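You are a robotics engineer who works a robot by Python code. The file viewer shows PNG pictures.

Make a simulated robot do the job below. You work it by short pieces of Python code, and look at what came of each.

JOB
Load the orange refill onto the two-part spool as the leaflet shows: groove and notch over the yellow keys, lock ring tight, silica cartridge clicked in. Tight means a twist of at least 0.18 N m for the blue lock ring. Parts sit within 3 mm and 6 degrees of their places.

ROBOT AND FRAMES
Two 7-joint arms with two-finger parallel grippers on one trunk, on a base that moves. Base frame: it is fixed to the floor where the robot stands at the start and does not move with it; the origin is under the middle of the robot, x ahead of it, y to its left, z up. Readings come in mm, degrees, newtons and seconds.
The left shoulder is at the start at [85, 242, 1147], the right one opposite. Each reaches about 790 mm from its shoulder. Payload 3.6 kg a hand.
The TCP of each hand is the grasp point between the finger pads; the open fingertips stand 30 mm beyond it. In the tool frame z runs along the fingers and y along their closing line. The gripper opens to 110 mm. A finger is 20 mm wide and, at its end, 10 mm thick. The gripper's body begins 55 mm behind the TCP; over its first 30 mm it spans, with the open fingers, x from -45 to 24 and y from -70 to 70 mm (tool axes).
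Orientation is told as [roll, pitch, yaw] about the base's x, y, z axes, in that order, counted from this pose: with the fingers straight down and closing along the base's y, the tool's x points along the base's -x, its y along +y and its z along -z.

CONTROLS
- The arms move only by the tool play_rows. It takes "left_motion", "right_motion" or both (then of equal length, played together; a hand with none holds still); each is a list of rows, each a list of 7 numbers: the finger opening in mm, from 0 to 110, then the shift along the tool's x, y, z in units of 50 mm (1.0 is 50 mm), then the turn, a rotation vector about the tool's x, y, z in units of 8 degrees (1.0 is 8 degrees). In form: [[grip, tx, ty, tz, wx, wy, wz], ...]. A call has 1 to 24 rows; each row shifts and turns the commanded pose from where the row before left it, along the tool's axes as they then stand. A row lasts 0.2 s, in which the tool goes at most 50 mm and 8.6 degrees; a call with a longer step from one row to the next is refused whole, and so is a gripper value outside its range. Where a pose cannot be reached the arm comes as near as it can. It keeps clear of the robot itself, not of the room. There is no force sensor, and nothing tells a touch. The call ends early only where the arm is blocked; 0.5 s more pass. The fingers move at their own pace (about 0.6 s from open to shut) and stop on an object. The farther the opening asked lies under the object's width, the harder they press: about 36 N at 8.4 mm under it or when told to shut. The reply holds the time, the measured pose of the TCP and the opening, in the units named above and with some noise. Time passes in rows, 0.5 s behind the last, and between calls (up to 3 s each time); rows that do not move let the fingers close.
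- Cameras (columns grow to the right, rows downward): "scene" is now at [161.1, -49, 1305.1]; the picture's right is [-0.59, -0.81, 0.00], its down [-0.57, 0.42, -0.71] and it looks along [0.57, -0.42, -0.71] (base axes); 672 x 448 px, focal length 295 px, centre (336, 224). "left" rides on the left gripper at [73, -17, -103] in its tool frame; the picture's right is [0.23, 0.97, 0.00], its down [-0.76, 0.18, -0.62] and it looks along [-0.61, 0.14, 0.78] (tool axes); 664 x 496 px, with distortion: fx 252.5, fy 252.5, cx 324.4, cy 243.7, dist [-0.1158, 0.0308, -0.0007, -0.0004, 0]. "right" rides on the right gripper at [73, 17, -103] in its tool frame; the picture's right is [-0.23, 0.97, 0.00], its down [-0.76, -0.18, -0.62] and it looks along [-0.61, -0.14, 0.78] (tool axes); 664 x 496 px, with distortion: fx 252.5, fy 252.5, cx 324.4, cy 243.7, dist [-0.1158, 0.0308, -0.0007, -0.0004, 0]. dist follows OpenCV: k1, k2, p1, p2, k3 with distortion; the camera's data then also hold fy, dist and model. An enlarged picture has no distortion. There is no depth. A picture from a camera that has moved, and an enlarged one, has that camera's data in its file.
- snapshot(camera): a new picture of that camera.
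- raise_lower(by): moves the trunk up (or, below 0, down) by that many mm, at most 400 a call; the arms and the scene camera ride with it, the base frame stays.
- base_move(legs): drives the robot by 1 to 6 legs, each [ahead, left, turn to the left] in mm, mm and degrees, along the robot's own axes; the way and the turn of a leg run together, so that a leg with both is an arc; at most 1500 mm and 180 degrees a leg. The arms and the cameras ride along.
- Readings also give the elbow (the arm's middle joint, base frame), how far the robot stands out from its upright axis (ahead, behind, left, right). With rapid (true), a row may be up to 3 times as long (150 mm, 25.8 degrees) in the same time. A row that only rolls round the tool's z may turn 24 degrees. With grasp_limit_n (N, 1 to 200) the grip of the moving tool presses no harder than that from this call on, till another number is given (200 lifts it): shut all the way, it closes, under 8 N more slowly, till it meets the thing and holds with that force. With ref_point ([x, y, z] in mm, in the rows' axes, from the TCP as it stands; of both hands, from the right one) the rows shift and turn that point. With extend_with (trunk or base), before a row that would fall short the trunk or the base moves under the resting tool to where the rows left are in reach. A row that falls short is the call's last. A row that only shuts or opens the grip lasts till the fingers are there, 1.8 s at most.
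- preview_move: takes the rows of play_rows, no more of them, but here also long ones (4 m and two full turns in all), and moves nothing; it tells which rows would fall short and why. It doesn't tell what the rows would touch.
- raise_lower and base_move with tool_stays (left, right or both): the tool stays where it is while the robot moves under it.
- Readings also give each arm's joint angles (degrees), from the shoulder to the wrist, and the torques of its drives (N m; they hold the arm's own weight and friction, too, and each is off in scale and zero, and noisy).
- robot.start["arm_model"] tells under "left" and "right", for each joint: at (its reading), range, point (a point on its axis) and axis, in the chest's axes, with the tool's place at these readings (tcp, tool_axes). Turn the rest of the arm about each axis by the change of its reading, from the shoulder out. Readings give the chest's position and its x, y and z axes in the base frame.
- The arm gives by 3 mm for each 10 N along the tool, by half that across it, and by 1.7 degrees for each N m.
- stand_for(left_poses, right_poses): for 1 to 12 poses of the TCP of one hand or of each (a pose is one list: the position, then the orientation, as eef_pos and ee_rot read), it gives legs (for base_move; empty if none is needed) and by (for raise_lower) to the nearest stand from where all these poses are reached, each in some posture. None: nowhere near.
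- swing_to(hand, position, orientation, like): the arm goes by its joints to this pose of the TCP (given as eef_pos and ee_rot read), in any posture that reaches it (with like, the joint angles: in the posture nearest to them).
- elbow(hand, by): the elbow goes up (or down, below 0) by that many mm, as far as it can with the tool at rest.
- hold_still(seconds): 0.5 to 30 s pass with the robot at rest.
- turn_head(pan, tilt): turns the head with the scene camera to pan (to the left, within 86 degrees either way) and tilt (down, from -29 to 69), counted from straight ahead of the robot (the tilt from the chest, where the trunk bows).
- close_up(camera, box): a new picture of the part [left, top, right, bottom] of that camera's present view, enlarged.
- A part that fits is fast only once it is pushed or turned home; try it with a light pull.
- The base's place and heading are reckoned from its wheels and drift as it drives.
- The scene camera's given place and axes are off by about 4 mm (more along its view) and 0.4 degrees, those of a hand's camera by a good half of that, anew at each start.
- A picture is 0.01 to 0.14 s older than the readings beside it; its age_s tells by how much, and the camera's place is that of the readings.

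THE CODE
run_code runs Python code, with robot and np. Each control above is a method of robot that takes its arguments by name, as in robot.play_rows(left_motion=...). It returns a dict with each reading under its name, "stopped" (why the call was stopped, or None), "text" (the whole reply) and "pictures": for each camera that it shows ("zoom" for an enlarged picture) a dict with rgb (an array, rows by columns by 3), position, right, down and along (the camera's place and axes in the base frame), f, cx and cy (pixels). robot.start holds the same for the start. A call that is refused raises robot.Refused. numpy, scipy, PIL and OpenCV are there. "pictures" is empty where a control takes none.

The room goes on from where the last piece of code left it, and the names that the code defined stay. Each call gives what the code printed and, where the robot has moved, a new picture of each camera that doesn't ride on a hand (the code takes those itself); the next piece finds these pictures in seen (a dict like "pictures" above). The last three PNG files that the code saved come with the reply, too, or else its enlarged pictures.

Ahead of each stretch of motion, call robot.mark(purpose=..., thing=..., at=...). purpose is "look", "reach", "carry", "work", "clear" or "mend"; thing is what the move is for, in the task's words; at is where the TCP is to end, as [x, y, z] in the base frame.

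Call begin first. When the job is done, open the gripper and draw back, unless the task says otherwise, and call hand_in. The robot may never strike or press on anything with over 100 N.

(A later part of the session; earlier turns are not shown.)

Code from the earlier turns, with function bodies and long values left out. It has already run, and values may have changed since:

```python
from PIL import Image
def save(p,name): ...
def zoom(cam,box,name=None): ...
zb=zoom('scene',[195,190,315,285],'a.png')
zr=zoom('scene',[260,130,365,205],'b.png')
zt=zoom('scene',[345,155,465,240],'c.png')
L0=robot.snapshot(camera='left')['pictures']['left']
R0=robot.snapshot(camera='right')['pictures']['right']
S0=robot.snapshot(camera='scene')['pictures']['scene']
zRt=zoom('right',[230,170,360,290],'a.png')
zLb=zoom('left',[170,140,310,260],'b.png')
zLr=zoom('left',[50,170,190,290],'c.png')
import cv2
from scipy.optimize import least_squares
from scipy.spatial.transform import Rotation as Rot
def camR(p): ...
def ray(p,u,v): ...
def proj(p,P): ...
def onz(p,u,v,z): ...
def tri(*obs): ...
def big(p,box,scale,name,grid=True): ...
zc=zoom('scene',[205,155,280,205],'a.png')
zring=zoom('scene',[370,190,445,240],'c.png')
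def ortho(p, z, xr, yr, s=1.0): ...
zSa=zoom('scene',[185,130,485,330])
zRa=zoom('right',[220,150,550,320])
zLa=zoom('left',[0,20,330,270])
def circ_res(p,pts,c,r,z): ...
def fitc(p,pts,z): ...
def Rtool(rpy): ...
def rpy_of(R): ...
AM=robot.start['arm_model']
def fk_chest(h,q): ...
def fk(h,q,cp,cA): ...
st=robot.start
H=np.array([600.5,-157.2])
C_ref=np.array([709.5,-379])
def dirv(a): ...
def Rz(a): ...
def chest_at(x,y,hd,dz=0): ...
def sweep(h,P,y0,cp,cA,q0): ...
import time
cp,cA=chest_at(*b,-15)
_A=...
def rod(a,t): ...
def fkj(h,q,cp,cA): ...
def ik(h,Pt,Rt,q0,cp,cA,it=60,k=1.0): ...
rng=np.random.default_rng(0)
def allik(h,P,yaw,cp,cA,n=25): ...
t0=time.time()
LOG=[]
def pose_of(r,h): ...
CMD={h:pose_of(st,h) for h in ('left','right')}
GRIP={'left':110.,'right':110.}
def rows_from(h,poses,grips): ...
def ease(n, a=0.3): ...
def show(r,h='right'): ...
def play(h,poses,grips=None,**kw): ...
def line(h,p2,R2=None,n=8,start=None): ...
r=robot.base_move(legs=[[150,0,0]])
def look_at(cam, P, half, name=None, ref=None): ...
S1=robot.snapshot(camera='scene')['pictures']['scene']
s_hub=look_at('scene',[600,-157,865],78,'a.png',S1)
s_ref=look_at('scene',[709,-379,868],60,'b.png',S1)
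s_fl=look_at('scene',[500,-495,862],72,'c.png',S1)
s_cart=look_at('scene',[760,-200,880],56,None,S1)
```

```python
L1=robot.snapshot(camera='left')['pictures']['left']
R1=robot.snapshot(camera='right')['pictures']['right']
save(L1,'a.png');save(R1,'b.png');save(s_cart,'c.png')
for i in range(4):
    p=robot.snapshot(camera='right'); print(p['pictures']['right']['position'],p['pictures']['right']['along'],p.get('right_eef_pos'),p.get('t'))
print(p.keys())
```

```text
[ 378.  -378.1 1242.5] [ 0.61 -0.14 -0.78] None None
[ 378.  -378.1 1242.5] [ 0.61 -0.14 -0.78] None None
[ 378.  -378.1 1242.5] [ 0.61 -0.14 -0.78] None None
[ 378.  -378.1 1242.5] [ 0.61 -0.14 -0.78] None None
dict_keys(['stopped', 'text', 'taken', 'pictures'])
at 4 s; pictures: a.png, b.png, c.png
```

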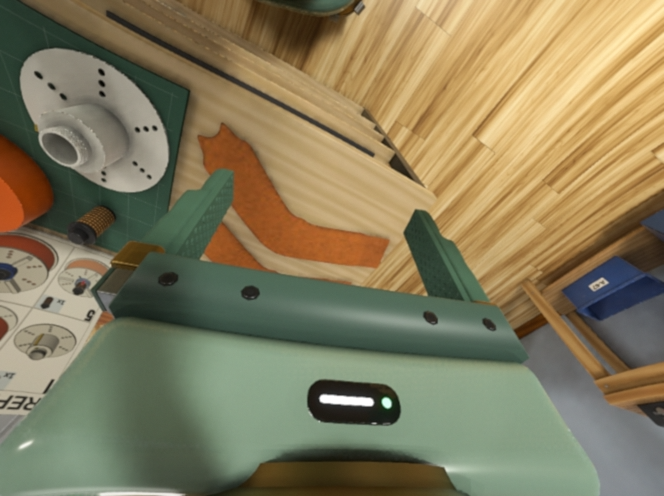

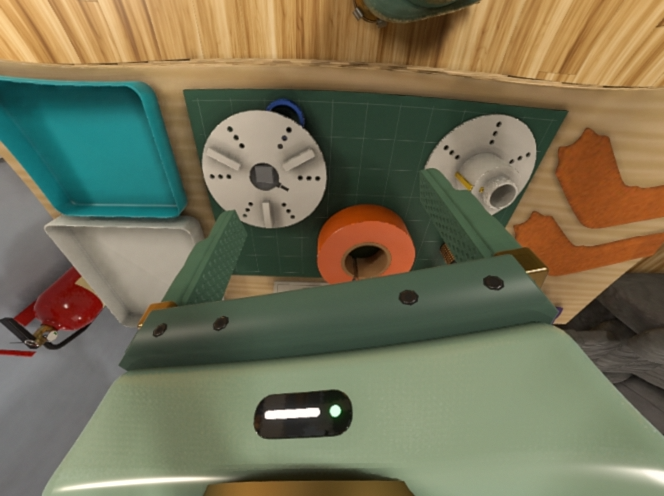

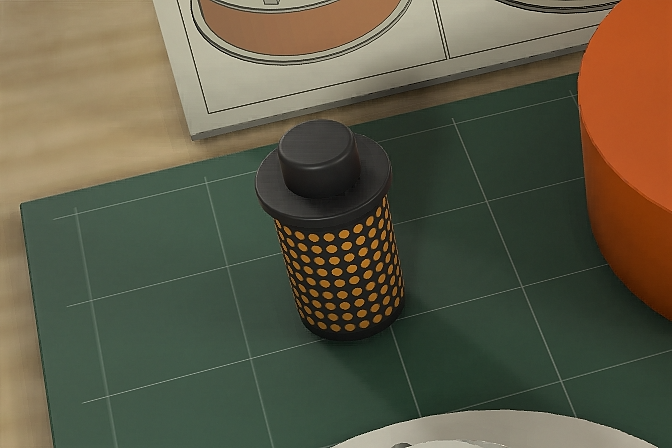

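```python
from scipy.ndimage import map_coordinates, gaussian_filter
# mat frame: origin near-right grid corner, X into table, Y to the left, Z up (mat surface)
T_mat=[Rz(-15.4),np.array([383.,-576,838.5])]
def with_pose(p,Rc,pos):
    q=dict(p); q['right'],q['down'],q['along']=Rc; q['position']=np.array(pos); return q
def pose_mat(p,T=None):
    T=T or T_mat
    return camR(p)@T[0], T[0].T@(np.array(p['position'])-T[1])
def bump(Rc,pos,x): return Rc@Rot.from_rotvec(x[:3]/400).as_matrix().T,pos+x[3:6]
GP=[];GD=[]
for i in range(8):
    for y in np.arange(3,550,4.):
        if 3<y%50<47: GP.append([50*i,y,0]);GD.append([0,1,0])
for j in range(12):
    for x in np.arange(3,350,4.):
        if 3<x%50<47: GP.append([x,50*j,0]);GD.append([1,0,0])
GP=np.array(GP,float);GD=np.array(GD,float)
def grid_obs(q,win_mm):
    im=np.asarray(q['rgb']).astype(float); Hh,Ww=im.shape[:2]
    g=im[...,0]+im[...,2]+im[...,1]
    dep=(GP-q['position'])@np.array(q['along'])
    uv=proj(q,GP); t=proj(q,GP+GD)-uv; t/=np.linalg.norm(t,axis=1)[:,None]; nn=np.stack([-t[:,1],t[:,0]],1)
    out=[]
    for k in np.where((dep>30)&(uv[:,0]>8)&(uv[:,0]<Ww-8)&(uv[:,1]>8)&(uv[:,1]<Hh-8))[0]:
        sc=q['f']/dep[k]; w=max(5,win_mm*sc); s=np.arange(-w,w+.01,.5)
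        pts=uv[k]+s[:,None,None]*nn[k]+np.arange(-3,4)[None,:,None]*t[k]
        if pts[...,0].min()<0 or pts[...,1].min()<0 or pts[...,0].max()>Ww-1 or pts[...,1].max()>Hh-1: continue
        c=im[pts[:,3,1].astype(int),pts[:,3,0].astype(int)]
        if not (np.mean((c[:,1]>c[:,0]*1.12)&(c[:,1]<125))>0.85): continue
        pr=map_coordinates(g,[pts[...,1],pts[...,0]],order=1).mean(1)
        sg=max(1.5,0.7*sc); d=gaussian_filter(pr,sg,mode='nearest')-gaussian_filter(pr,3*sg,mode='nearest')
        i=np.argmax(d)
        if i<2 or i>len(s)-3 or d[i]<3.5: continue
        off=s[i]+.25*(d[i-1]-d[i+1])/(d[i-1]-2*d[i]+d[i+1])
        out.append((k,*(uv[k]+off*nn[k]),*nn[k],sc))
    return np.array(out).reshape(-1,6)
def solve_cam(pics,init=None,wins=(7,3,1.5),verbose=True):
    Rc,pos=init or pose_mat(pics[0])
    for w in wins:
        O=[grid_obs(with_pose(p,Rc,pos),w) for p in pics]
        def f(x):
            R2,p2=bump(Rc,pos,x); res=[]
            for p,o in zip(pics,O):
                if len(o): res.append(((proj(with_pose(p,R2,p2),GP[o[:,0].astype(int)])-o[:,1:3])*o[:,3:5]).sum(1)/o[:,5])
            return np.r_[np.concatenate(res),x*0.01]
        s=least_squares(f,np.zeros(6),loss='cauchy',f_scale=w/8)
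        Rc,pos=bump(Rc,pos,s.x)
    if verbose: print('n',len(s.fun),'med',np.median(np.abs(s.fun)).round(3),'inl',np.mean(np.abs(s.fun)<.4).round(2),'pos',pos)
    return Rc,pos
def mat_from(p,Rc,pos):
    A=camR(p).T@Rc; return rpy_mat(A), np.array(p['position'])-A@pos
def rpy_mat(A): return Rot.from_matrix(A).as_euler('xyz',degrees=True)
def tiles(cam,box,nx,ny):
    l,t,r_,b=box; out=[]
    for i in range(nx):
        for j in range(ny):
            out.append(zoom(cam,[l+(r_-l)*i/nx,t+(b-t)*j/ny,l+(r_-l)*(i+1)/nx,t+(b-t)*(j+1)/ny]))
    return out
s_t=tiles('scene',[205,155,545,380],2,2); r_t=tiles('right',[180,85,570,280],3,2); l_t=tiles('left',[0,0,200,260],1,2)
r_fl=look_at('right',[500,-495,862],75,'a.png',R1); r_hub=look_at('right',[600,-157,865],75,'b.png',R1); r_ref=look_at('right',[709,-379,868],62,'c.png',R1)
l_hub=look_at('left',[600,-157,865],95,None,L1); l_cart=look_at('left',[760,-200,880],55,None,L1)
PS1=solve_cam(s_t+[s_hub,s_ref,s_fl,s_cart]); print(mat_from(S1,*PS1))
PR1=solve_cam(r_t+[r_fl,r_hub,r_ref]); print(mat_from(R1,*PR1))
PL1=solve_cam(l_t+[l_hub,l_cart]); print(mat_from(L1,*PL1))
PS0=solve_cam([zSa,zb,zr,zt,zc,zring]); print(mat_from(S0,*PS0))
PR0=solve_cam([zRa,zRt]); print(mat_from(R0,*PR0))
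PL0=solve_cam([zLa,zLb,zLr]); print(mat_from(L0,*PL0))
```

```text
n 1635 med 0.045 inl 0.99 pos [-210.1   487.1   467.47]
(array([ -0.07,  -0.24, -15.24]), array([ 387.18, -575.18,  837.54]))
n 756 med 0.04 inl 0.96 pos [-59.98 185.09 405.33]
(array([ -0.06,   0.16, -15.13]), array([ 386.36, -572.5 ,  837.18]))
n 610 med 0.04 inl 1.0 pos [-134.64  715.62  379.61]
(array([ -0.18,   0.1 , -14.8 ]), array([ 390.06, -574.23,  835.47]))
n 1692 med 0.123 inl 0.88 pos [-352.82  448.35  468.81]
(array([ -0.08,  -0.24, -15.26]), array([ 385.22, -575.56,  838.42]))
n 654 med 0.114 inl 0.9 pos [-202.01  146.61  405.19]
(array([ -0.06,   0.14, -15.  ]), array([ 385.73, -572.28,  836.98]))
n 892 med 0.052 inl 0.95 pos [-184.51  495.89  409.4 ]
(array([ -0.05,   0.11, -14.9 ]), array([ 388.96, -573.61,  833.89]))
at 4 s; pictures: a.png, b.png, c.png
```

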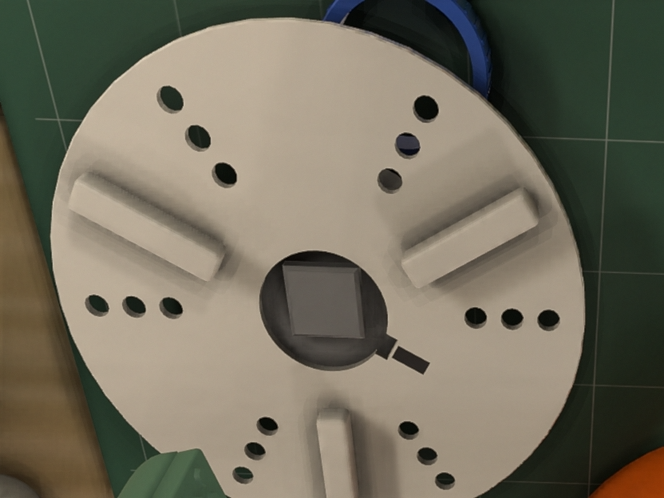

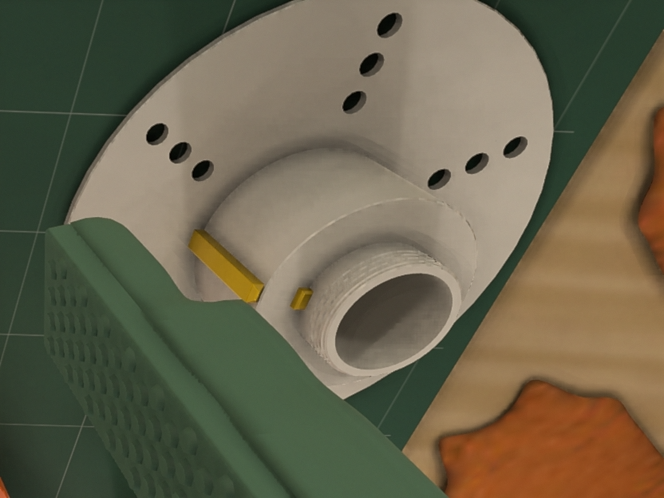

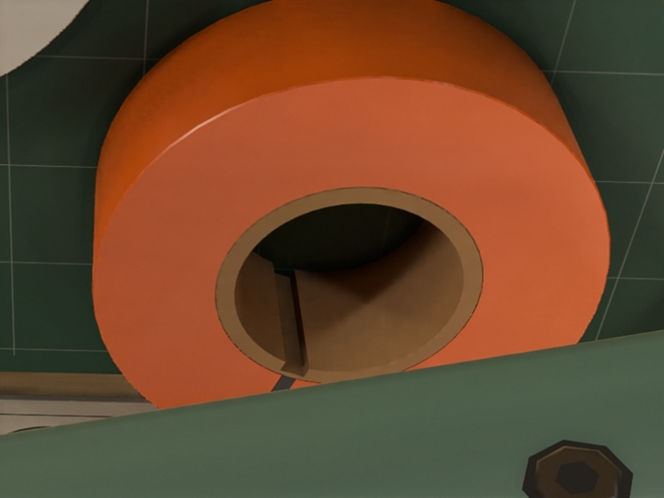

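```python
def M(p,P): return with_pose(p,*P)
def circ(c,r,z,a):
    a=np.radians(a); return np.stack([c[0]+r*np.cos(a),c[1]+r*np.sin(a),np.full(len(a),float(z))],1)
def edge_obs(q,P,Pn,win_mm,thr=6):
    # P: points on an edge, Pn: next points along it
    im=gaussian_filter(np.asarray(q['rgb']).astype(float),(0.7,0.7,0)); Hh,Ww=im.shape[:2]
    dep=(P-q['position'])@np.array(q['along']); uv=proj(q,P); t=proj(q,Pn)-uv; t/=np.linalg.norm(t,axis=1)[:,None]; nn=np.stack([-t[:,1],t[:,0]],1); out=[]
    for k in range(len(P)):
        if dep[k]<20: continue
        sc=q['f']/dep[k]; w=max(2.5,win_mm*sc); s=np.arange(-w,w+.01,.5)
        pts=uv[k]+s[:,None,None]*nn[k]+np.arange(-2,3)[None,:,None]*t[k]
        if pts[...,0].min()<0 or pts[...,1].min()<0 or pts[...,0].max()>Ww-1 or pts[...,1].max()>Hh-1: continue
        pr=np.stack([map_coordinates(im[...,c],[pts[...,1],pts[...,0]],order=1).mean(1) for c in range(3)],1)
        d=np.linalg.norm(np.gradient(pr,axis=0),axis=1)*2; d=gaussian_filter(d,1); i=np.argmax(d)
        if i<1 or i>len(s)-2 or d[i]<thr: continue
        off=s[i]+.25*(d[i-1]-d[i+1])/(d[i-1]-2*d[i]+d[i+1]-1e-9)
        out.append((k,*(uv[k]+off*nn[k]),*nn[k],sc))
    return np.array(out).reshape(-1,6)
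ANG=np.arange(0,360,3.)
def fit_edges(model,x0,wins=(2.5,1.2,0.7),prior=0.02,verbose=True,thr=6):
    # model(x) -> list of (picture, points, next points)
    x=np.array(x0,float)
    for w in wins:
        O=[edge_obs(q,P,Pn,w,thr) for q,P,Pn in model(x)]; xs=x.copy()
        def f(y):
            res=[((proj(q,P[o[:,0].astype(int)])-o[:,1:3])*o[:,3:5]).sum(1)/o[:,5] for (q,P,Pn),o in zip(model(y),O) if len(o)]
            return np.r_[np.concatenate(res),(y-xs)*prior]
        s=least_squares(f,x,loss='cauchy',f_scale=w/5); x=s.x
    if verbose: print('n',len(s.fun),'med',np.median(np.abs(s.fun)).round(3),x)
    return x
def cm(qs,c,r,z,a=ANG): return [(q,circ(c,r,z,a),circ(c,r,z,a+.5)) for q in qs]
def overlay(q,items,name,scale=1.5):
    im=cv2.resize(np.ascontiguousarray(q['rgb']).astype(np.uint8),None,fx=scale,fy=scale,interpolation=cv2.INTER_CUBIC)
    for P in items:
        for u,v in proj(q,P):
            if abs(u)<5000 and abs(v)<5000: cv2.circle(im,(int(round(((u+.5)*scale-.5)*16)),int(round(((v+.5)*scale-.5)*16))),14,(255,0,255),-1,cv2.LINE_AA,4)
    if name: Image.fromarray(im).save(name)
    return im
Vs,Vr,Vl=M(s_hub,PS1),M(r_hub,PR1),M(l_hub,PL1)
print('neck pts',tri((Vs,319,143),(Vr,392,320)))
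print('holes',[tri((Vs,*a),(Vr,*b)) for a,b in [((397,433),(389,24)),((539,279),(157,133)),((180,399),(515,146)),((235,348),(439,179))]])
print('key',tri((Vs,430,138),(Vr,256,300)),tri((Vs,390,152),(Vr,298,298)))
Fs,Fr=M(s_fl,PS1),M(r_fl,PR1)
hp=[((357,328),(426,108)),((347,277),(390,180)),((523,271),(170,98)),((482,135),(96,305)),((309,60),(243,475)),((159,101),(445,480)),((166,232),(549,319))]
for a,b in hp: print(tri((Fs,*a),(Fr,*b)))
print('mark',tri((Fs,246,172),(Fr,412,360)))
Rs,Rr=M(s_ref,PS1),M(r_ref,PR1)
print('refill',tri((Rs,335,178),(Rr,349,285)))
save(l_hub,'a.png');save(l_cart,'b.png')
```

```text
neck pts (array([ 97.57, 459.56,  79.99]), [0.13, 0.13])
holes [(array([ 12.41, 460.11,   4.04]), [0.02, 0.02]), (array([ 55.41, 385.85,   4.08]), [0.03, 0.03]), (array([ 55.44, 534.56,   4.32]), [0.21, 0.21]), (array([ 69.61, 510.44,   4.28]), [0.06, 0.06])]
key (array([ 98.6 , 416.45,  62.79]), [0.85, 0.85]) (array([ 97.89, 433.18,  61.98]), [0.54, 0.54])
(array([ 34.67, 137.67,  27.1 ]), [0.02, 0.02])
(array([ 59.12, 123.67,  26.62]), [0.08, 0.08])
(array([34.82, 51.83, 26.84]), [0.19, 0.19])
(array([110.  ,   7.87,  25.44]), [0.05, 0.05])
(array([183.35,  52.  ,  27.18]), [0.19, 0.19])
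(array([183.44, 137.75,  26.98]), [0.23, 0.23])
(array([109.33, 180.69,  26.09]), [0.1, 0.1])
mark (array([127.71, 127.12,  27.1 ]), [0.05, 0.05])
refill (array([257.97, 275.45,  55.71]), [0.42, 0.42])
at 4 s; pictures: a.png, b.png
```

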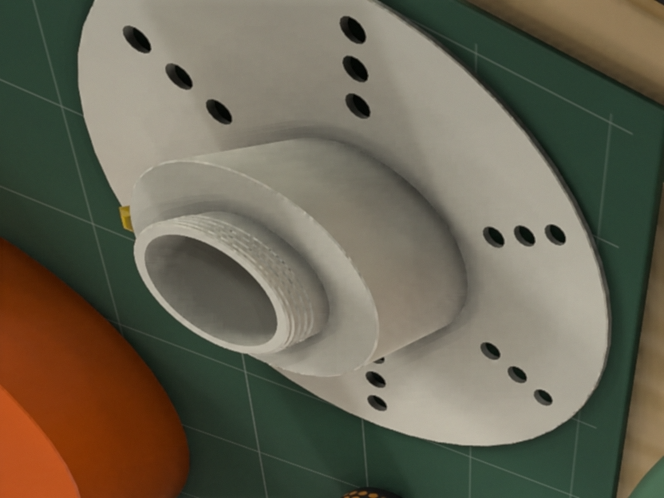

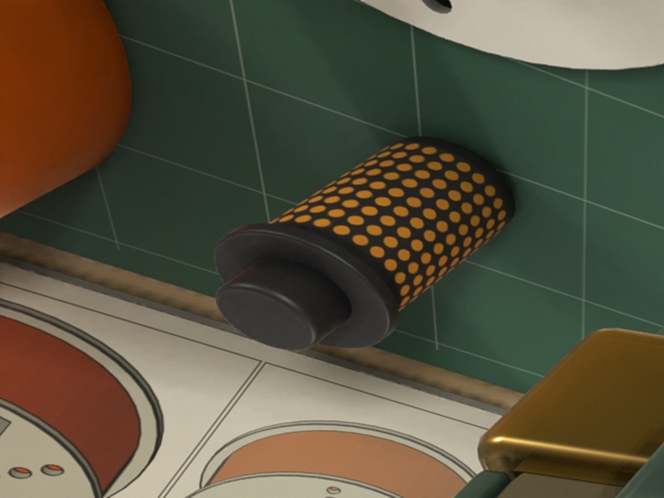

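```python
def holes(qs,c,z,a0,radii=(58,72,86),rh=4):
    P=[];Pn=[];a=np.arange(0,360,20.)
    for k in range(6):
        for r_ in radii:
            cc=np.array(c)+r_*dirv(a0+60*k); P.append(circ(cc,rh,z,a));Pn.append(circ(cc,rh,z,a+2))
    return [(q,np.vstack(P),np.vstack(Pn)) for q in qs]
Vq=[Vs,Vr,Vl]
def hubm(x): return holes(Vq,x[:2],x[2],x[3],rh=x[4])+cm(Vq,x[:2],x[5],x[6])+cm(Vq,x[:2],x[7],x[9])+cm(Vq,x[:2],x[8],x[9])
xh=fit_edges(hubm,[98.3,460.2,4,0,4,40,60,23.3,20,80],wins=(1.5,1,.6))
overlay(Vs,[m[1] for m in hubm(xh)[::3]]+[circ(xh[:2],100,4,ANG)],'a.png')
Rq=[Rs,Rr,M(zr,PS0)]
def refm(x): return cm(Rq,x[:2],x[2],x[3])+cm(Rq,x[:2],x[4],x[3])+cm(Rq,x[:2],x[5],x[3])
xr=fit_edges(refm,[258,275.5,91.5,56,48.5,41.5])
overlay(Rs,[m[1] for m in refm(xr)[::3]]+[circ(xr[:2],xr[2],0,ANG),circ(xr[:2],xr[5],0,ANG)],'b.png')
Fq=[Fs,Fr,M(zRt,PR0)]
def flm(x): return holes(Fq,x[:2],x[2],x[3],rh=x[4])+cm(Fq,x[:2],x[5],x[2])
xf=fit_edges(flm,[109,94.7,27,30,4,25],wins=(1.5,1,.6))
overlay(Fr,[m[1] for m in flm(xf)[::3]]+[circ(xf[:2],100,xf[2],ANG)],'c.png')
```

```text
n 1530 med 0.047 [ 98.75 460.31   4.07  -0.02   4.25  40.14  59.43  22.88  19.9   80.06]
n 931 med 0.106 [260.18 275.23  91.41  55.82  47.98  40.9 ]
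n 1308 med 0.042 [109.69  94.35  26.1   30.04   4.22  24.25]
at 4 s; pictures: a.png, b.png, c.png
```

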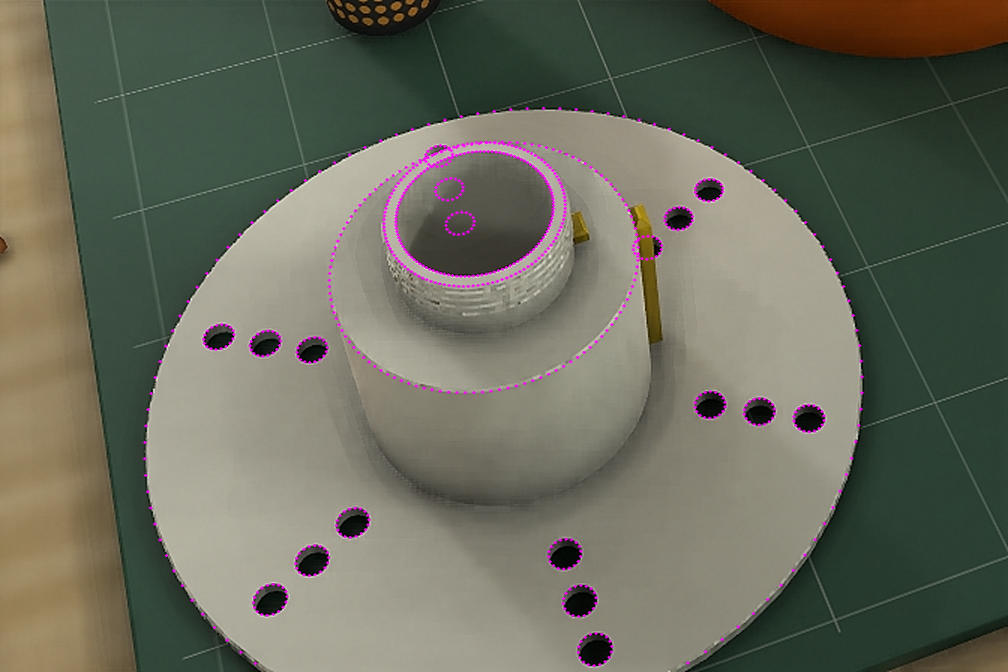

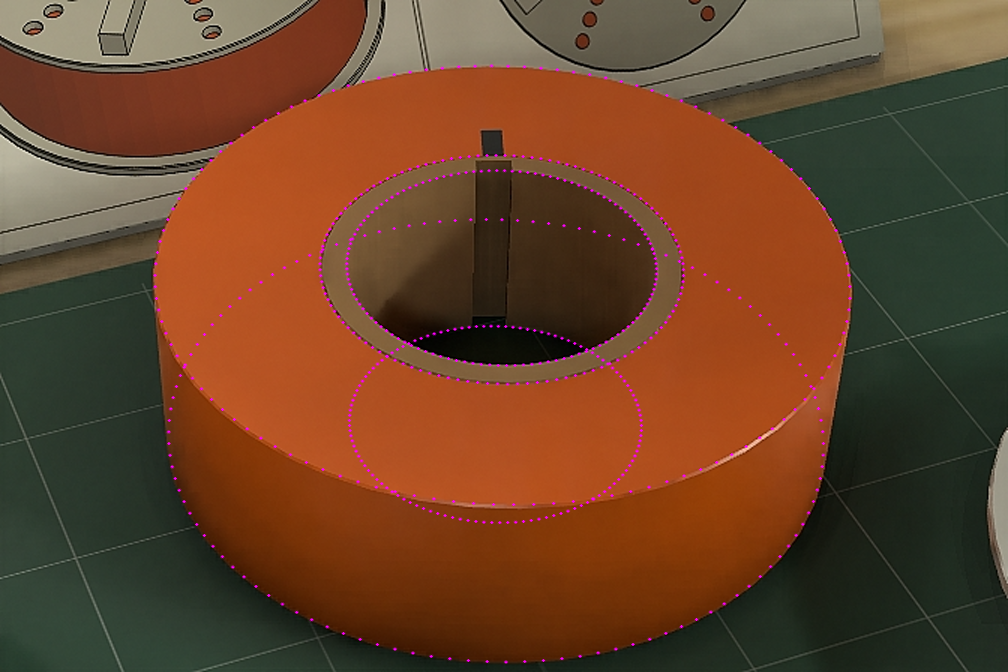

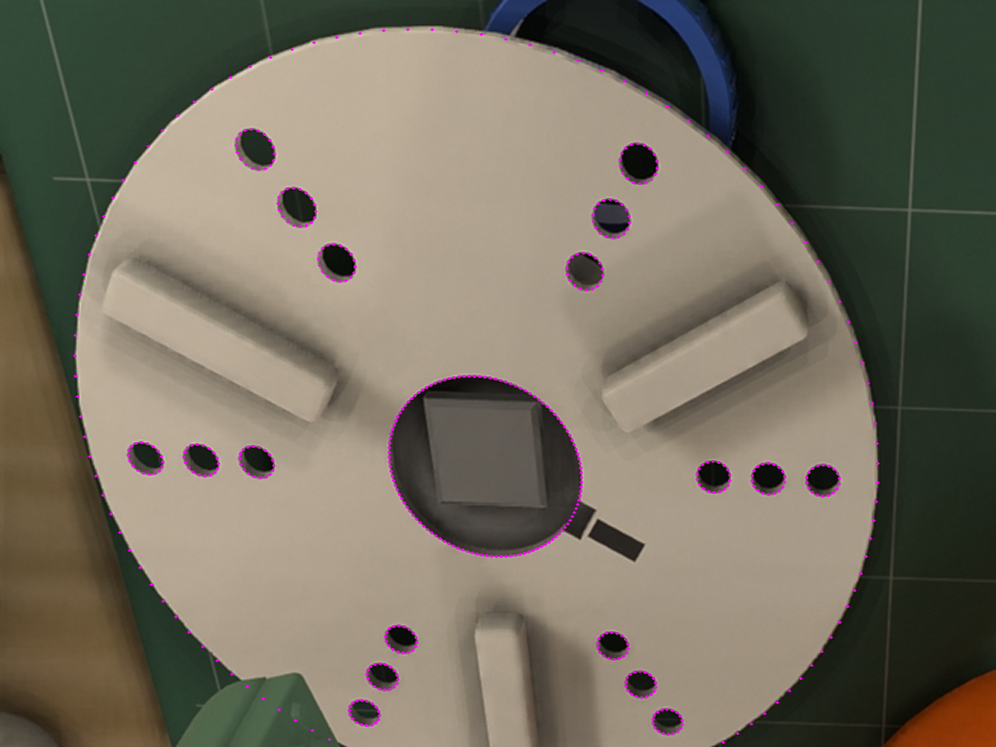

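```python
def ortho_c(q,c,z,half,s,ang=0,grid=5):
    # picture of plane z around c; picture right = direction ang, up = ang+90; faint ticks every 'grid' mm
    n=int(2*half*s); t=(np.arange(n)-n/2)/s; U,V=np.meshgrid(t,-t)
    P=np.array(c)[None,:2]+U.reshape(-1,1)*dirv(ang)+V.reshape(-1,1)*dirv(ang+90)
    uv=proj(q,np.c_[P,np.full(len(P),z)]).reshape(n,n,2).astype(np.float32)
    im=cv2.remap(np.ascontiguousarray(q['rgb']).astype(np.uint8),uv[...,0],uv[...,1],cv2.INTER_CUBIC)
    for a in np.arange(-(half//grid)*grid,half,grid):
        for b in np.arange(-(half//grid)*grid,half,grid):
            cv2.circle(im,(int(round(n/2+a*s)),int(round(n/2+b*s))),1,(255,0,255) if (a==0 or b==0) else (0,255,255),-1)
    return im
def savei(ims,name): Image.fromarray(np.hstack(ims)).save(name)
pm=onz(Rs,328,95,55.8); g0=np.degrees(np.arctan2(*(pm[:2]-xr[:2])[::-1])); print('groove dir',g0)
sz=M(look_at('scene',[750,-408,893],30,None,S1),PS1)
savei([ortho_c(sz,xr[:2]+45*dirv(g0),55.8,20,12,g0),ortho_c(sz,xr[:2]+45*dirv(g0),0,20,12,g0)],'a.png')
sk=M(look_at('scene',[592,-190,890],30,None,S1),PS1); rk=M(look_at('right',[592,-190,890],30,None,R1),PR1)
savei([ortho_c(sk,xh[:2]+35*dirv(-90),60,20,12,-90),ortho_c(rk,xh[:2]+35*dirv(-90),60,20,12,-90)],'b.png')
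savei([ortho_c(Fr,xf[:2]+30*dirv(60),26.1,20,12,60),ortho_c(Fs,xf[:2]+30*dirv(60),26.1,20,12,60)],'c.png')
```

```text
groove dir -20.197025971726113
at 4 s; pictures: a.png, b.png, c.png
```

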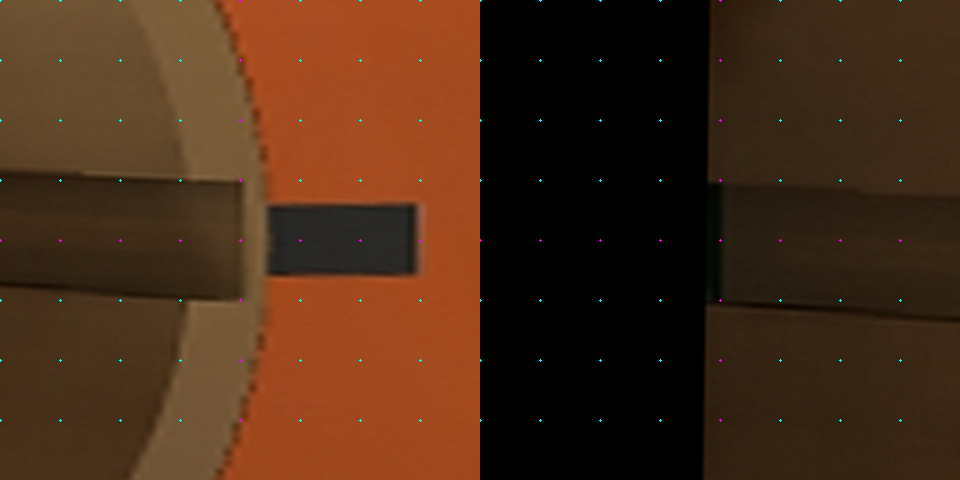

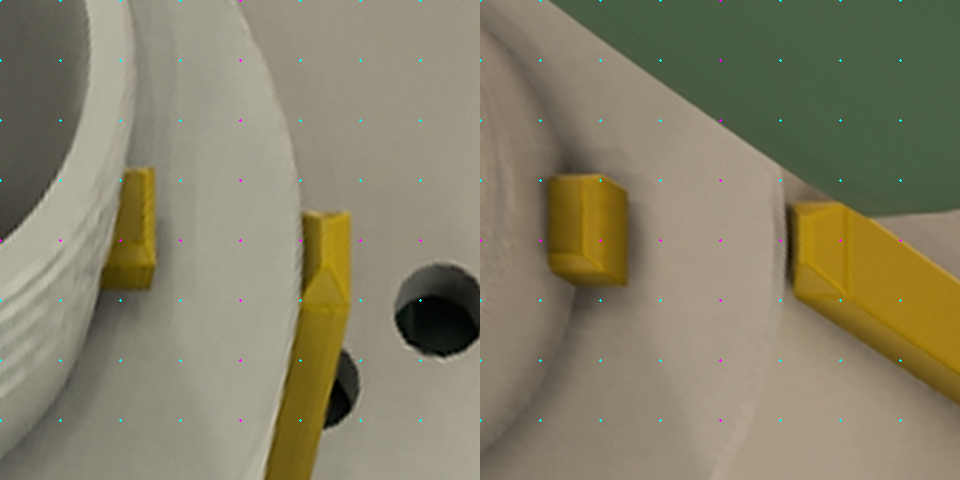

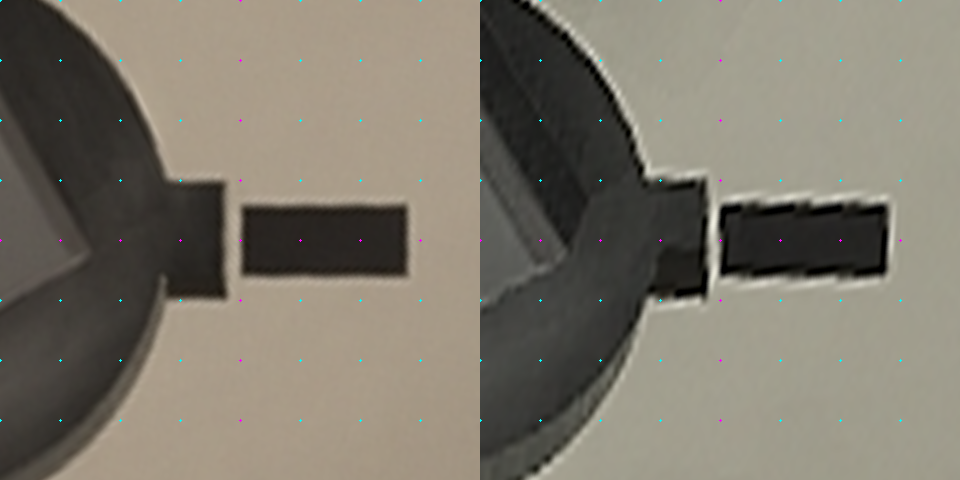

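```python
print('rib top corners')
for a,b in [((232,293),(528,190)),((257,297),(541,212)),((211,45),(322,497))]: pass
ring_s=M(look_at('scene',[445,-458,848],35,None,S1),PS1); ring_r=M(look_at('right',[445,-458,848],35,None,R1),PR1)
Gq=[ring_s,ring_r,M(zring,PS0),M(zRt,PR0)]
for q in Gq[:1]:
    pass
def ringm(x):
    a=np.arange(120,250,3.)
    return cm(Gq,x[:2],x[2],x[3],a)+cm(Gq,x[:2],x[4],x[3],a)+cm(Gq[:1]+Gq[2:3],x[:2],x[2],0,np.arange(100,200,3.))
print(T_mat[0].T@(np.array([444.7,-458,853])-np.array([385.2,-575.5,838.4])))
xg=fit_edges(ringm,[26.5,129,30,17,24.5],wins=(3,1.5,.8),thr=3)
savei([overlay(q,[circ(xg[:2],xg[2],xg[3],ANG),circ(xg[:2],xg[4],xg[3],ANG),circ(xg[:2],xg[2],0,ANG)],None,1)[:448] for q in Gq[:2]],'a.png')
Cq=[M(s_cart,PS1),M(l_cart,PL1),M(zc,PS0)]
print('knob top',tri((Cq[0],317,144),(Cq[1],268,314)),'collar',tri((Cq[0],323,176),(Cq[1],303,289)))
ims=[ortho_c(q,xf[:2]+65*dirv(120),26.1+12,40,6,120) for q in (Fs,Fr)]
savei(ims,'b.png')
print('leaflet top',tri((M(S1,PS1),207,65),(M(S0,PS0),185,49)),tri((M(S1,PS1),380,45),(M(S0,PS0),345,34)),'foot',onz(M(S1,PS1),243,199,-3))
```

```text
rib top corners
[ 26.16 129.08  14.6 ]
n 379 med 0.115 [ 26.62 128.4   29.54  15.65  24.1 ]
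knob top (array([262.15, 460.15,  77.93]), [0.3, 0.3]) collar (array([260.91, 460.7 ,  65.43]), [0.23, 0.23])
leaflet top (array([482.32, 497.47, 270.34]), [0.47, 0.47]) (array([551.  ,  72.22, 251.78]), [0.21, 0.21]) foot [385.28 500.87  -3.  ]
at 4 s; pictures: a.png, b.png
```

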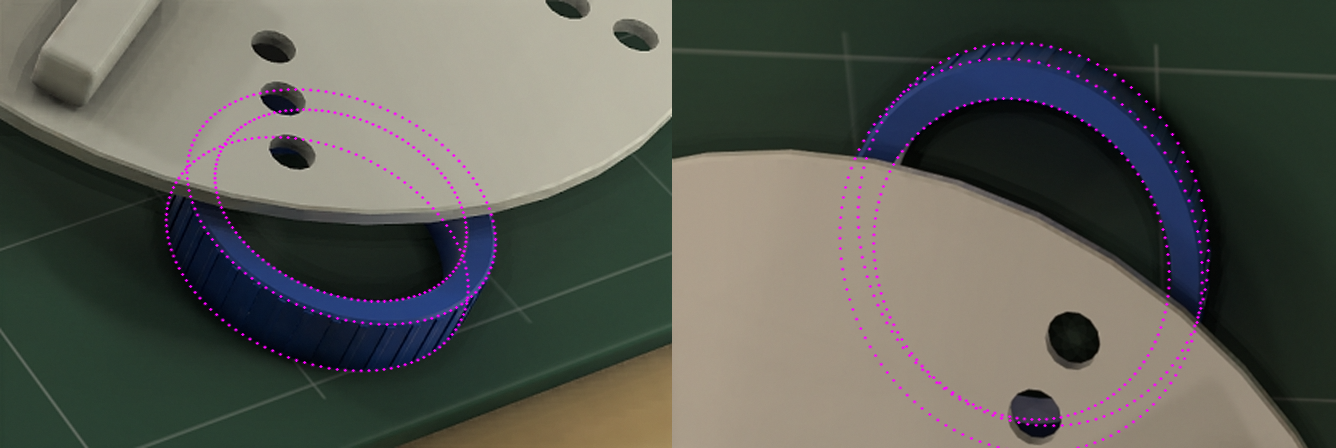

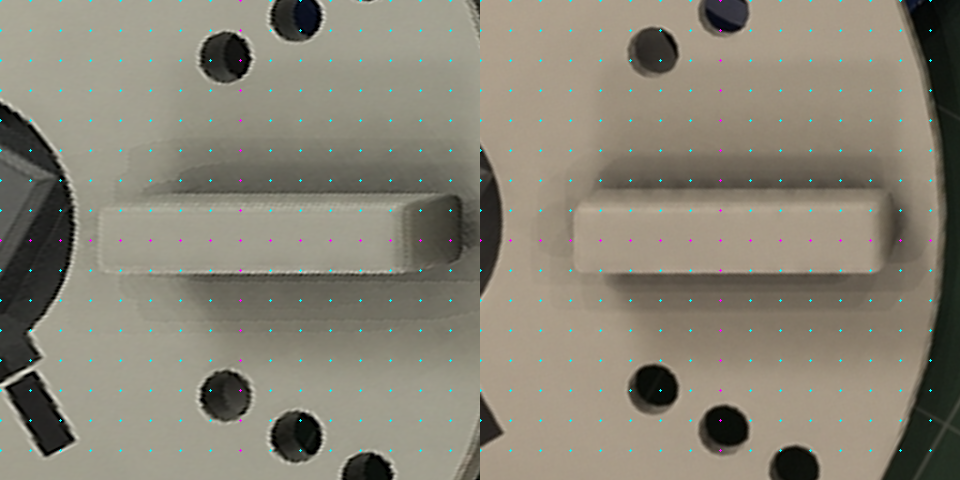

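```python
T_mat=[Rz(-15.1),np.array([386.6,-573.2,837.2])]
def B(P): return T_mat[0]@np.array(P,float)+T_mat[1]
def BR(yaw): return T_mat[0]@Rtool([0,0,yaw])
last=r
CMD={h:pose_of(r,h) for h in ('left','right')}
CMD['right']=(np.array([451.5,-395.5,1139.]),Rtool([0,0,0]))
cp,cA=np.array(r['chest position']),np.array(r['chest axes'])
g0=-20.2; gp=xr[:2]+65.7*dirv(g0+180)
Ppre=B([*gp,130]); Rpre=BR(g0+90); print(Ppre,rpy_of(Rpre))
pv=robot.preview_move(right_motion=rows_from('right',line('right',Ppre,Rpre,12),[80]*12)); print(pv['text'])
sols=allik('right',Ppre,rpy_of(Rpre)[2],cp,cA)
q0=np.array(r['right_joint angles'])
for q,el in sols: print(q.round(0),el.round(0))
qg,e,el=ik('right',Ppre,Rpre,[100,20,-92,90,120,-105,20],cp,cA); print(qg,e,el)
for s in np.linspace(0,1,11):
    p,R_,P,J=fkj('right',q0+(qg-q0)*s,cp,cA); print(p.round(0),rpy_of(R_).round(0),P[3].round(0))
```

```text
[ 655.87 -337.29  967.2 ] [ 0.   0.  54.7]
every row is in reach
[-39. 132.  34. 100. -87.  76. 137.] [ 420. -461. 1270.]
[ 111.   60. -101.  100. -119.  105.  131.] [ 414. -497. 1171.]
[134. -23. 134. 100.  41.  70.  50.] [ 492. -139. 1290.]
[  92.   59.  -76.  100.  127. -120.   25.] [ 416. -496. 1123.]
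[-43. 129.  42. 100. 133. -82.   4.] [ 418. -472. 1251.]
[ 134.  -23.  134.  100. -100.  -70.  -91.] [ 492. -139. 1290.]
[ 101.42   60.14  -88.78   99.51  127.31 -112.08   21.31] 3.410605131648481e-13 [ 414.96 -497.54 1147.68]
[ 451. -395. 1139.] [0. 0. 0.] [ 170. -451. 1369.]
[ 455. -422. 1125.] [ 5. -3.  0.] [ 160. -483. 1330.]
[ 463. -442. 1103.] [ 9. -5.  2.] [ 160. -510. 1288.]
[ 476. -453. 1076.] [13. -7.  4.] [ 171. -531. 1247.]
[ 495. -453. 1048.] [15. -8.  8.] [ 191. -545. 1209.]
[ 518. -445. 1020.] [17. -9. 14.] [ 220. -553. 1176.]
[ 544. -428.  997.] [16. -9. 21.] [ 255. -554. 1151.]
[ 572. -407.  979.] [14. -9. 29.] [ 295. -549. 1136.]
[ 600. -383.  968.] [11. -7. 37.] [ 337. -537. 1130.]
[ 628. -359.  964.] [ 6. -5. 46.] [ 378. -520. 1134.]
[ 656. -337.  967.] [-0. -0. 55.] [ 415. -498. 1148.]
at 4 s; pictures: scene
```

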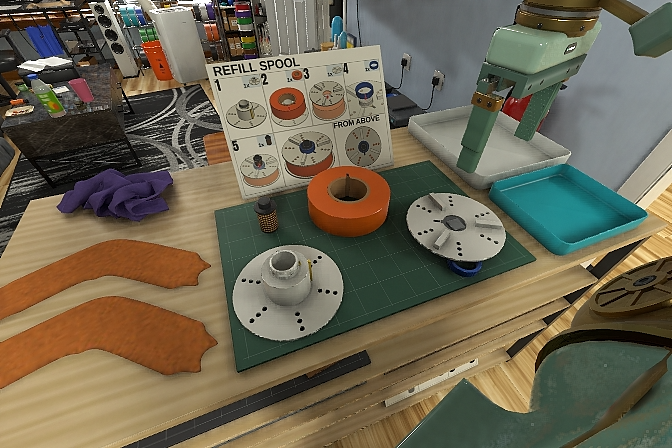

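```python
robot.mark(purpose='reach',thing='orange refill',at=B([*gp,72]).round(1).tolist())
r=robot.swing_to(hand='right',position=Ppre.tolist(),orientation=rpy_of(Rpre).tolist(),like=qg.tolist())
print(r['text']); CMD['right']=(Ppre,Rpre)
R2=robot.snapshot(camera='right')['pictures']['right']; save(R2,'a.png')
```

```text
t: 6.8
left_eef_pos: [517.3, 170.9, 1111.8]
left_ee_rot: [0.0, 0.1, 0.1]
left_width: 110.0
left_joint angles: [138.0, 45.7, -99.8, 124.6, 156.4, -109.5, 112.0]
left_joint torques: [11.17, -2.25, 4.81, -1.26, -0.18, 0.07, -0.17]
left_elbow: [426.6, 444.9, 1290.0]
right_eef_pos: [655.7, -338.4, 966.0]
right_ee_rot: [-0.1, -0.2, 54.8]
right_width: 110.2
right_joint angles: [99.9, 60.2, -87.2, 99.6, 126.8, -112.4, 21.4]
right_joint torques: [17.65, -1.53, 6.25, -0.45, -0.04, -0.04, 0.01]
right_elbow: [413.3, -498.2, 1143.5]
trunk travel left (down, up): [-262.0, 501.0]
robot x, y, heading: [148.1, 1.1, -0.2]
stands out: [571.0, 288.0, 511.0, 565.0]
chest position: [214.7, 0.6, 1148.0]
chest axes: [[0.983, 0.0003, -0.1837], [-0.0003, 1.0, 0.0002], [0.1837, -0.0002, 0.983]]
head pan, tilt: [-36.3, 45.0]
at 7 s; pictures: scene, a.png
```

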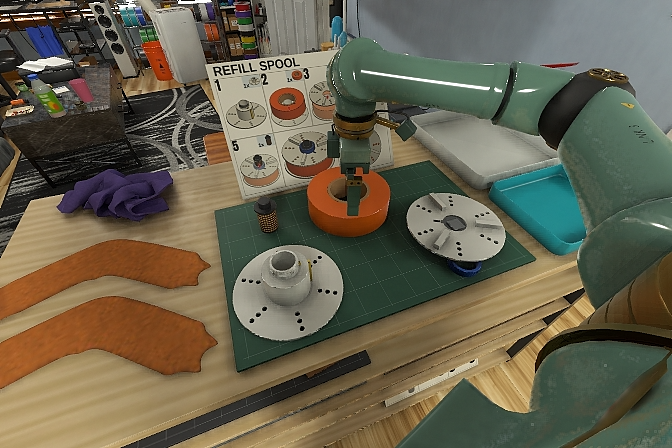

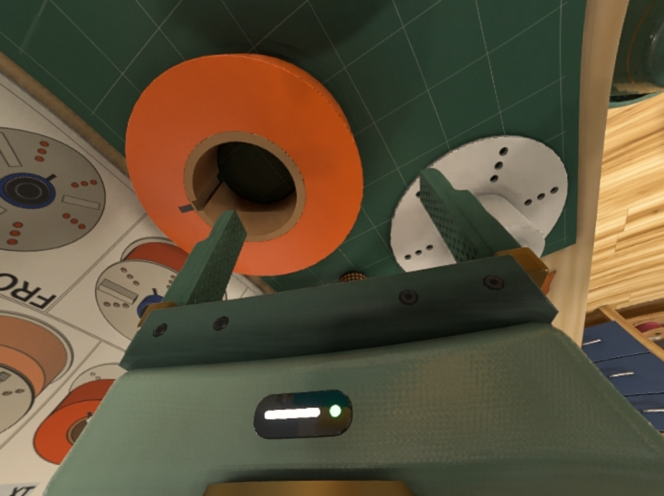

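```python
HE=[(R1,PR1)]
def cam_now(cam,boxes=None):
    s=robot.snapshot(camera=cam)['pictures'][cam]
    if cam=='scene': ts=tiles('scene',[205,155,545,380],2,2)
    elif cam=='right': ts=tiles('right',[0,0,660,330],3,2)
    else: ts=tiles('left',[0,0,200,260],1,2)
    return s,solve_cam(ts)
R2,PR2=cam_now('right'); print(mat_from(R2,*PR2)); HE.append((R2,PR2))
S2,PS2=cam_now('scene'); print(mat_from(S2,*PS2))
L2,PL2=cam_now('left'); print(mat_from(L2,*PL2))
pt,Rt=pose_of(r,'right')
fa=look_at('right',pt+Rt@[0,58,22],40,'a.png',R2); fb=look_at('right',pt+Rt@[0,-58,22],40,'b.png',R2)
fs=zoom('scene',[320,170,390,220],'c.png')
```

```text
n 306 med 0.031 inl 0.97 pos [157.88 232.76 231.34]
(array([ -0.19,  -0.02, -15.19]), array([ 384.61, -571.53,  838.4 ]))
n 816 med 0.023 inl 0.99 pos [-210.28  487.11  467.52]
(array([ -0.05,  -0.28, -15.23]), array([ 386.44, -575.34,  837.64]))
n 316 med 0.02 inl 1.0 pos [-135.15  715.51  379.6 ]
(array([ -0.03,   0.09, -14.77]), array([ 391.34, -573.14,  834.03]))
at 7 s; pictures: a.png, b.png, c.png
```

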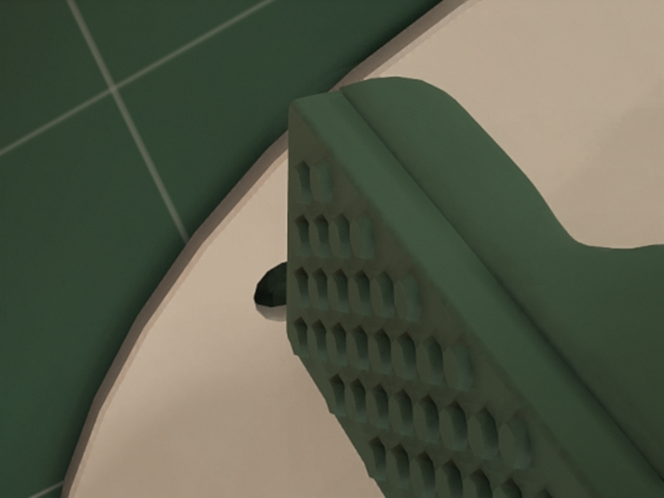

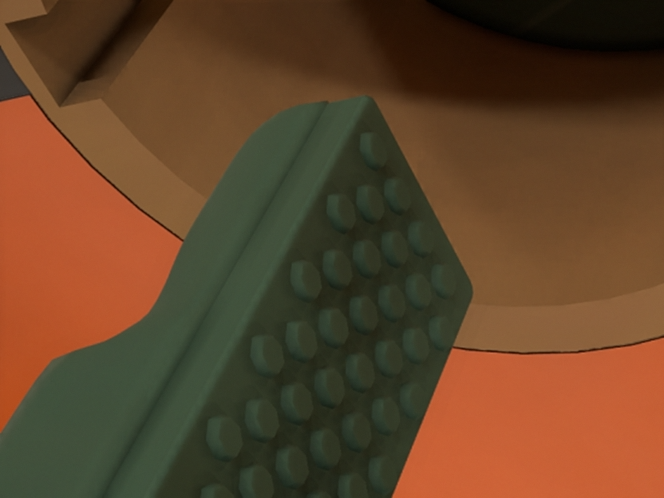

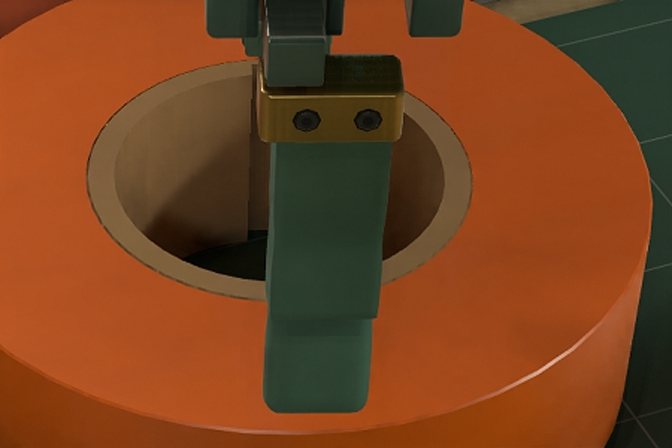

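```python
c0=np.array([73,17,-103.])
RC0=np.array([camR(p)@pose_of(x,'right')[1] for p,x in ((R0,st),(R1,last),(R2,r))]); print(RC0[0],RC0[2])
for p,x in ((R0,st),(R1,last),(R2,r)):
    a,b=pose_of(x,'right'); print(b.T@(np.array(p['position'])-a))
RC0=Rot.from_matrix(RC0).mean().as_matrix(); print(np.round(RC0,4).tolist())
def T_(p,Rc=RC0,c=c0): return with_pose(p,Rc,c)
print(proj(T_(fa),[[10,55.1,30],[-10,55.1,30]]),proj(T_(fb),[[10,-55.1,30],[-10,-55.1,30]]))
def ony(q,u,v,y):
    o,d=ray(q,u,v); return o+d*(y-o[1])/d[1]
print(ony(T_(fa),290,99,55.1),ony(T_(fa),287,340,55.1),ony(T_(fb),371,96,-55.1),ony(T_(fb),473,291,-55.1))
print(onz(T_(fa),290,99,30),onz(T_(fa),287,340,30),onz(T_(fb),371,96,30),onz(T_(fb),473,291,30))
# tool pose in mat frame from nominal mounting
Rm=PR2[0].T@RC0; pm=PR2[1]-Rm@c0; print('tool in mat',pm,rpy_of(Rm),'goal',gp)
fl_=look_at('left',pt+Rt@[0,0,20],45,None,L2)
def finger_pts(w):
    P=[]
    for sg in (1,-1):
        for x in (10,-10):
            for y in (w/2,w/2+10): P+= [[x,sg*y,z] for z in np.arange(0,30.1,2)]
        for y in (w/2,w/2+10): P+=[[x,sg*y,30] for x in np.arange(-10,10,2)]
    return np.array(P,float)
FP=finger_pts(110.2)
overlay(M(fs,PS2),[FP@Rm.T+pm],'a.png'); overlay(M(fl_,PL2),[FP@Rm.T+pm],'b.png')
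savei([overlay(T_(q),[FP],None,1) for q in (fa,fb)],'c.png')
```

```text
[[-0.23  0.97 -0.  ]
 [-0.76 -0.18 -0.62]
 [-0.61 -0.14  0.78]] [[-0.23  0.97  0.  ]
 [-0.76 -0.18 -0.62]
 [-0.61 -0.14  0.78]]
[  73.67   17.83 -102.5 ]
[  73.85   17.23 -103.97]
[  72.96   18.58 -103.29]
[[-0.2282, 0.9736, -0.0], [-0.7613, -0.1784, -0.6234], [-0.607, -0.1422, 0.7819]]
[[268.14  85.31]
 [268.1  332.01]] [[358.89  80.51]
 [467.53 285.34]]
[11.07 55.1  24.94] [-8.03 55.1  25.23] [  8.26 -55.1   30.54] [-10.88 -55.1   30.37]
[ 8.62 56.61 30.  ] [-11.04  56.52  30.  ] [  8.52 -54.81  30.  ] [-10.64 -54.9   30.  ]
tool in mat [199.2  296.04 128.8 ] [-0.02 -0.35 69.89] goal [198.52 297.91]
Traceback (most recent call last):
  File "code25", line 14, in <module>
    fl_=look_at('left',pt+Rt@[0,0,20],45,None,L2)
  File "code15", line 8, in look_at
    return zoom(cam,[float(round(b)) for b in box],name)
  File "code2", line 2, in zoom
    r=robot.close_up(camera=cam,box=list(box)); z=r['pictures']['zoom']
Refused: -147.0 is not a number from 0 to 664
at 7 s; pictures: none, as the robot has not moved
```

```python
def finger_pts(w):
    P=[]
    for sg in (1,-1):
        for x in (10,-10):
            for y in (w/2,w/2+10): P+= [[x,sg*y,z] for z in np.arange(0,30.1,2)]
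        for y in (w/2,w/2+10): P+=[[x,sg*y,30] for x in np.arange(-10,10,2)]
    return np.array(P,float)
FP=finger_pts(110.2)
HE=[(R1,PR1,last),(R2,PR2,r)]
FOBS=[(fa,(290,99),(9.7,55.5,29.7)),(fa,(287,340),(-9.7,55.5,29.7)),(fb,(371,96),(9.7,-55.5,29.7)),(fb,(473,291),(-9.7,-55.5,29.7))]
def he_unpack(x):
    Rc=RC0@Rot.from_rotvec(x[:3],degrees=True).as_matrix().T; c=c0+x[3:6]
    A=Rot.from_euler('xyz',[x[10],x[11],-15.1+x[9]],degrees=True).as_matrix(); t=np.array([386,-573,837.5])+x[6:9]
    return Rc,c,A,t
def he_solve(verbose=True):
    global RCt,ct,T_mat
    def f(x):
        Rc,c,A,t=he_unpack(x); res=[x[:3]/0.2,x[3:6]/1.5,x[10:12]/0.1]
        for p,(Rq,pq),rd in HE:
            Rm=Rq.T@Rc; pm=pq-Rm@c
            a,b=pose_of(rd,'right'); b2=camR(p).T@RC0; a2=np.array(p['position'])-b2@c0
            for aa,bb in ((a,b),(a2,b2)):
                res+= [(A@pm+t-aa)/0.7, Rot.from_matrix(A@Rm@bb.T).as_rotvec(degrees=True)/0.13]
        for q,uv,P in FOBS: res.append((proj(with_pose(q,Rc,c),P)[0]-uv)/5)
        return np.concatenate(res)
    s=least_squares(f,np.zeros(12)); RCt,ct,A,t=he_unpack(s.x); T_mat=[A,t]
    if verbose: print('he',s.x,'rms',np.sqrt(np.mean(s.fun**2)).round(2))
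def tool_mat(P):
    Rm=P[0].T@RCt; return P[1]-Rm@ct,Rm
he_solve(); pm,Rm=tool_mat(PR2); print(pm,rpy_of(Rm),'goal',gp)
overlay(M(fs,PS2),[FP@Rm.T+pm],'a.png')
savei([overlay(T_(q,RCt,ct),[FP],None,1) for q in (fa,fb)],'c.png')
```

```text
he [-0.04 -0.15 -0.08  1.28 -1.16  0.32  0.56 -0.55 -0.78  0.05  0.01 -0.  ] rms 0.51
[198.62 297.3  128.93] [-0.06 -0.2  69.81] goal [198.52 297.91]
at 7 s; pictures: a.png, c.png
```

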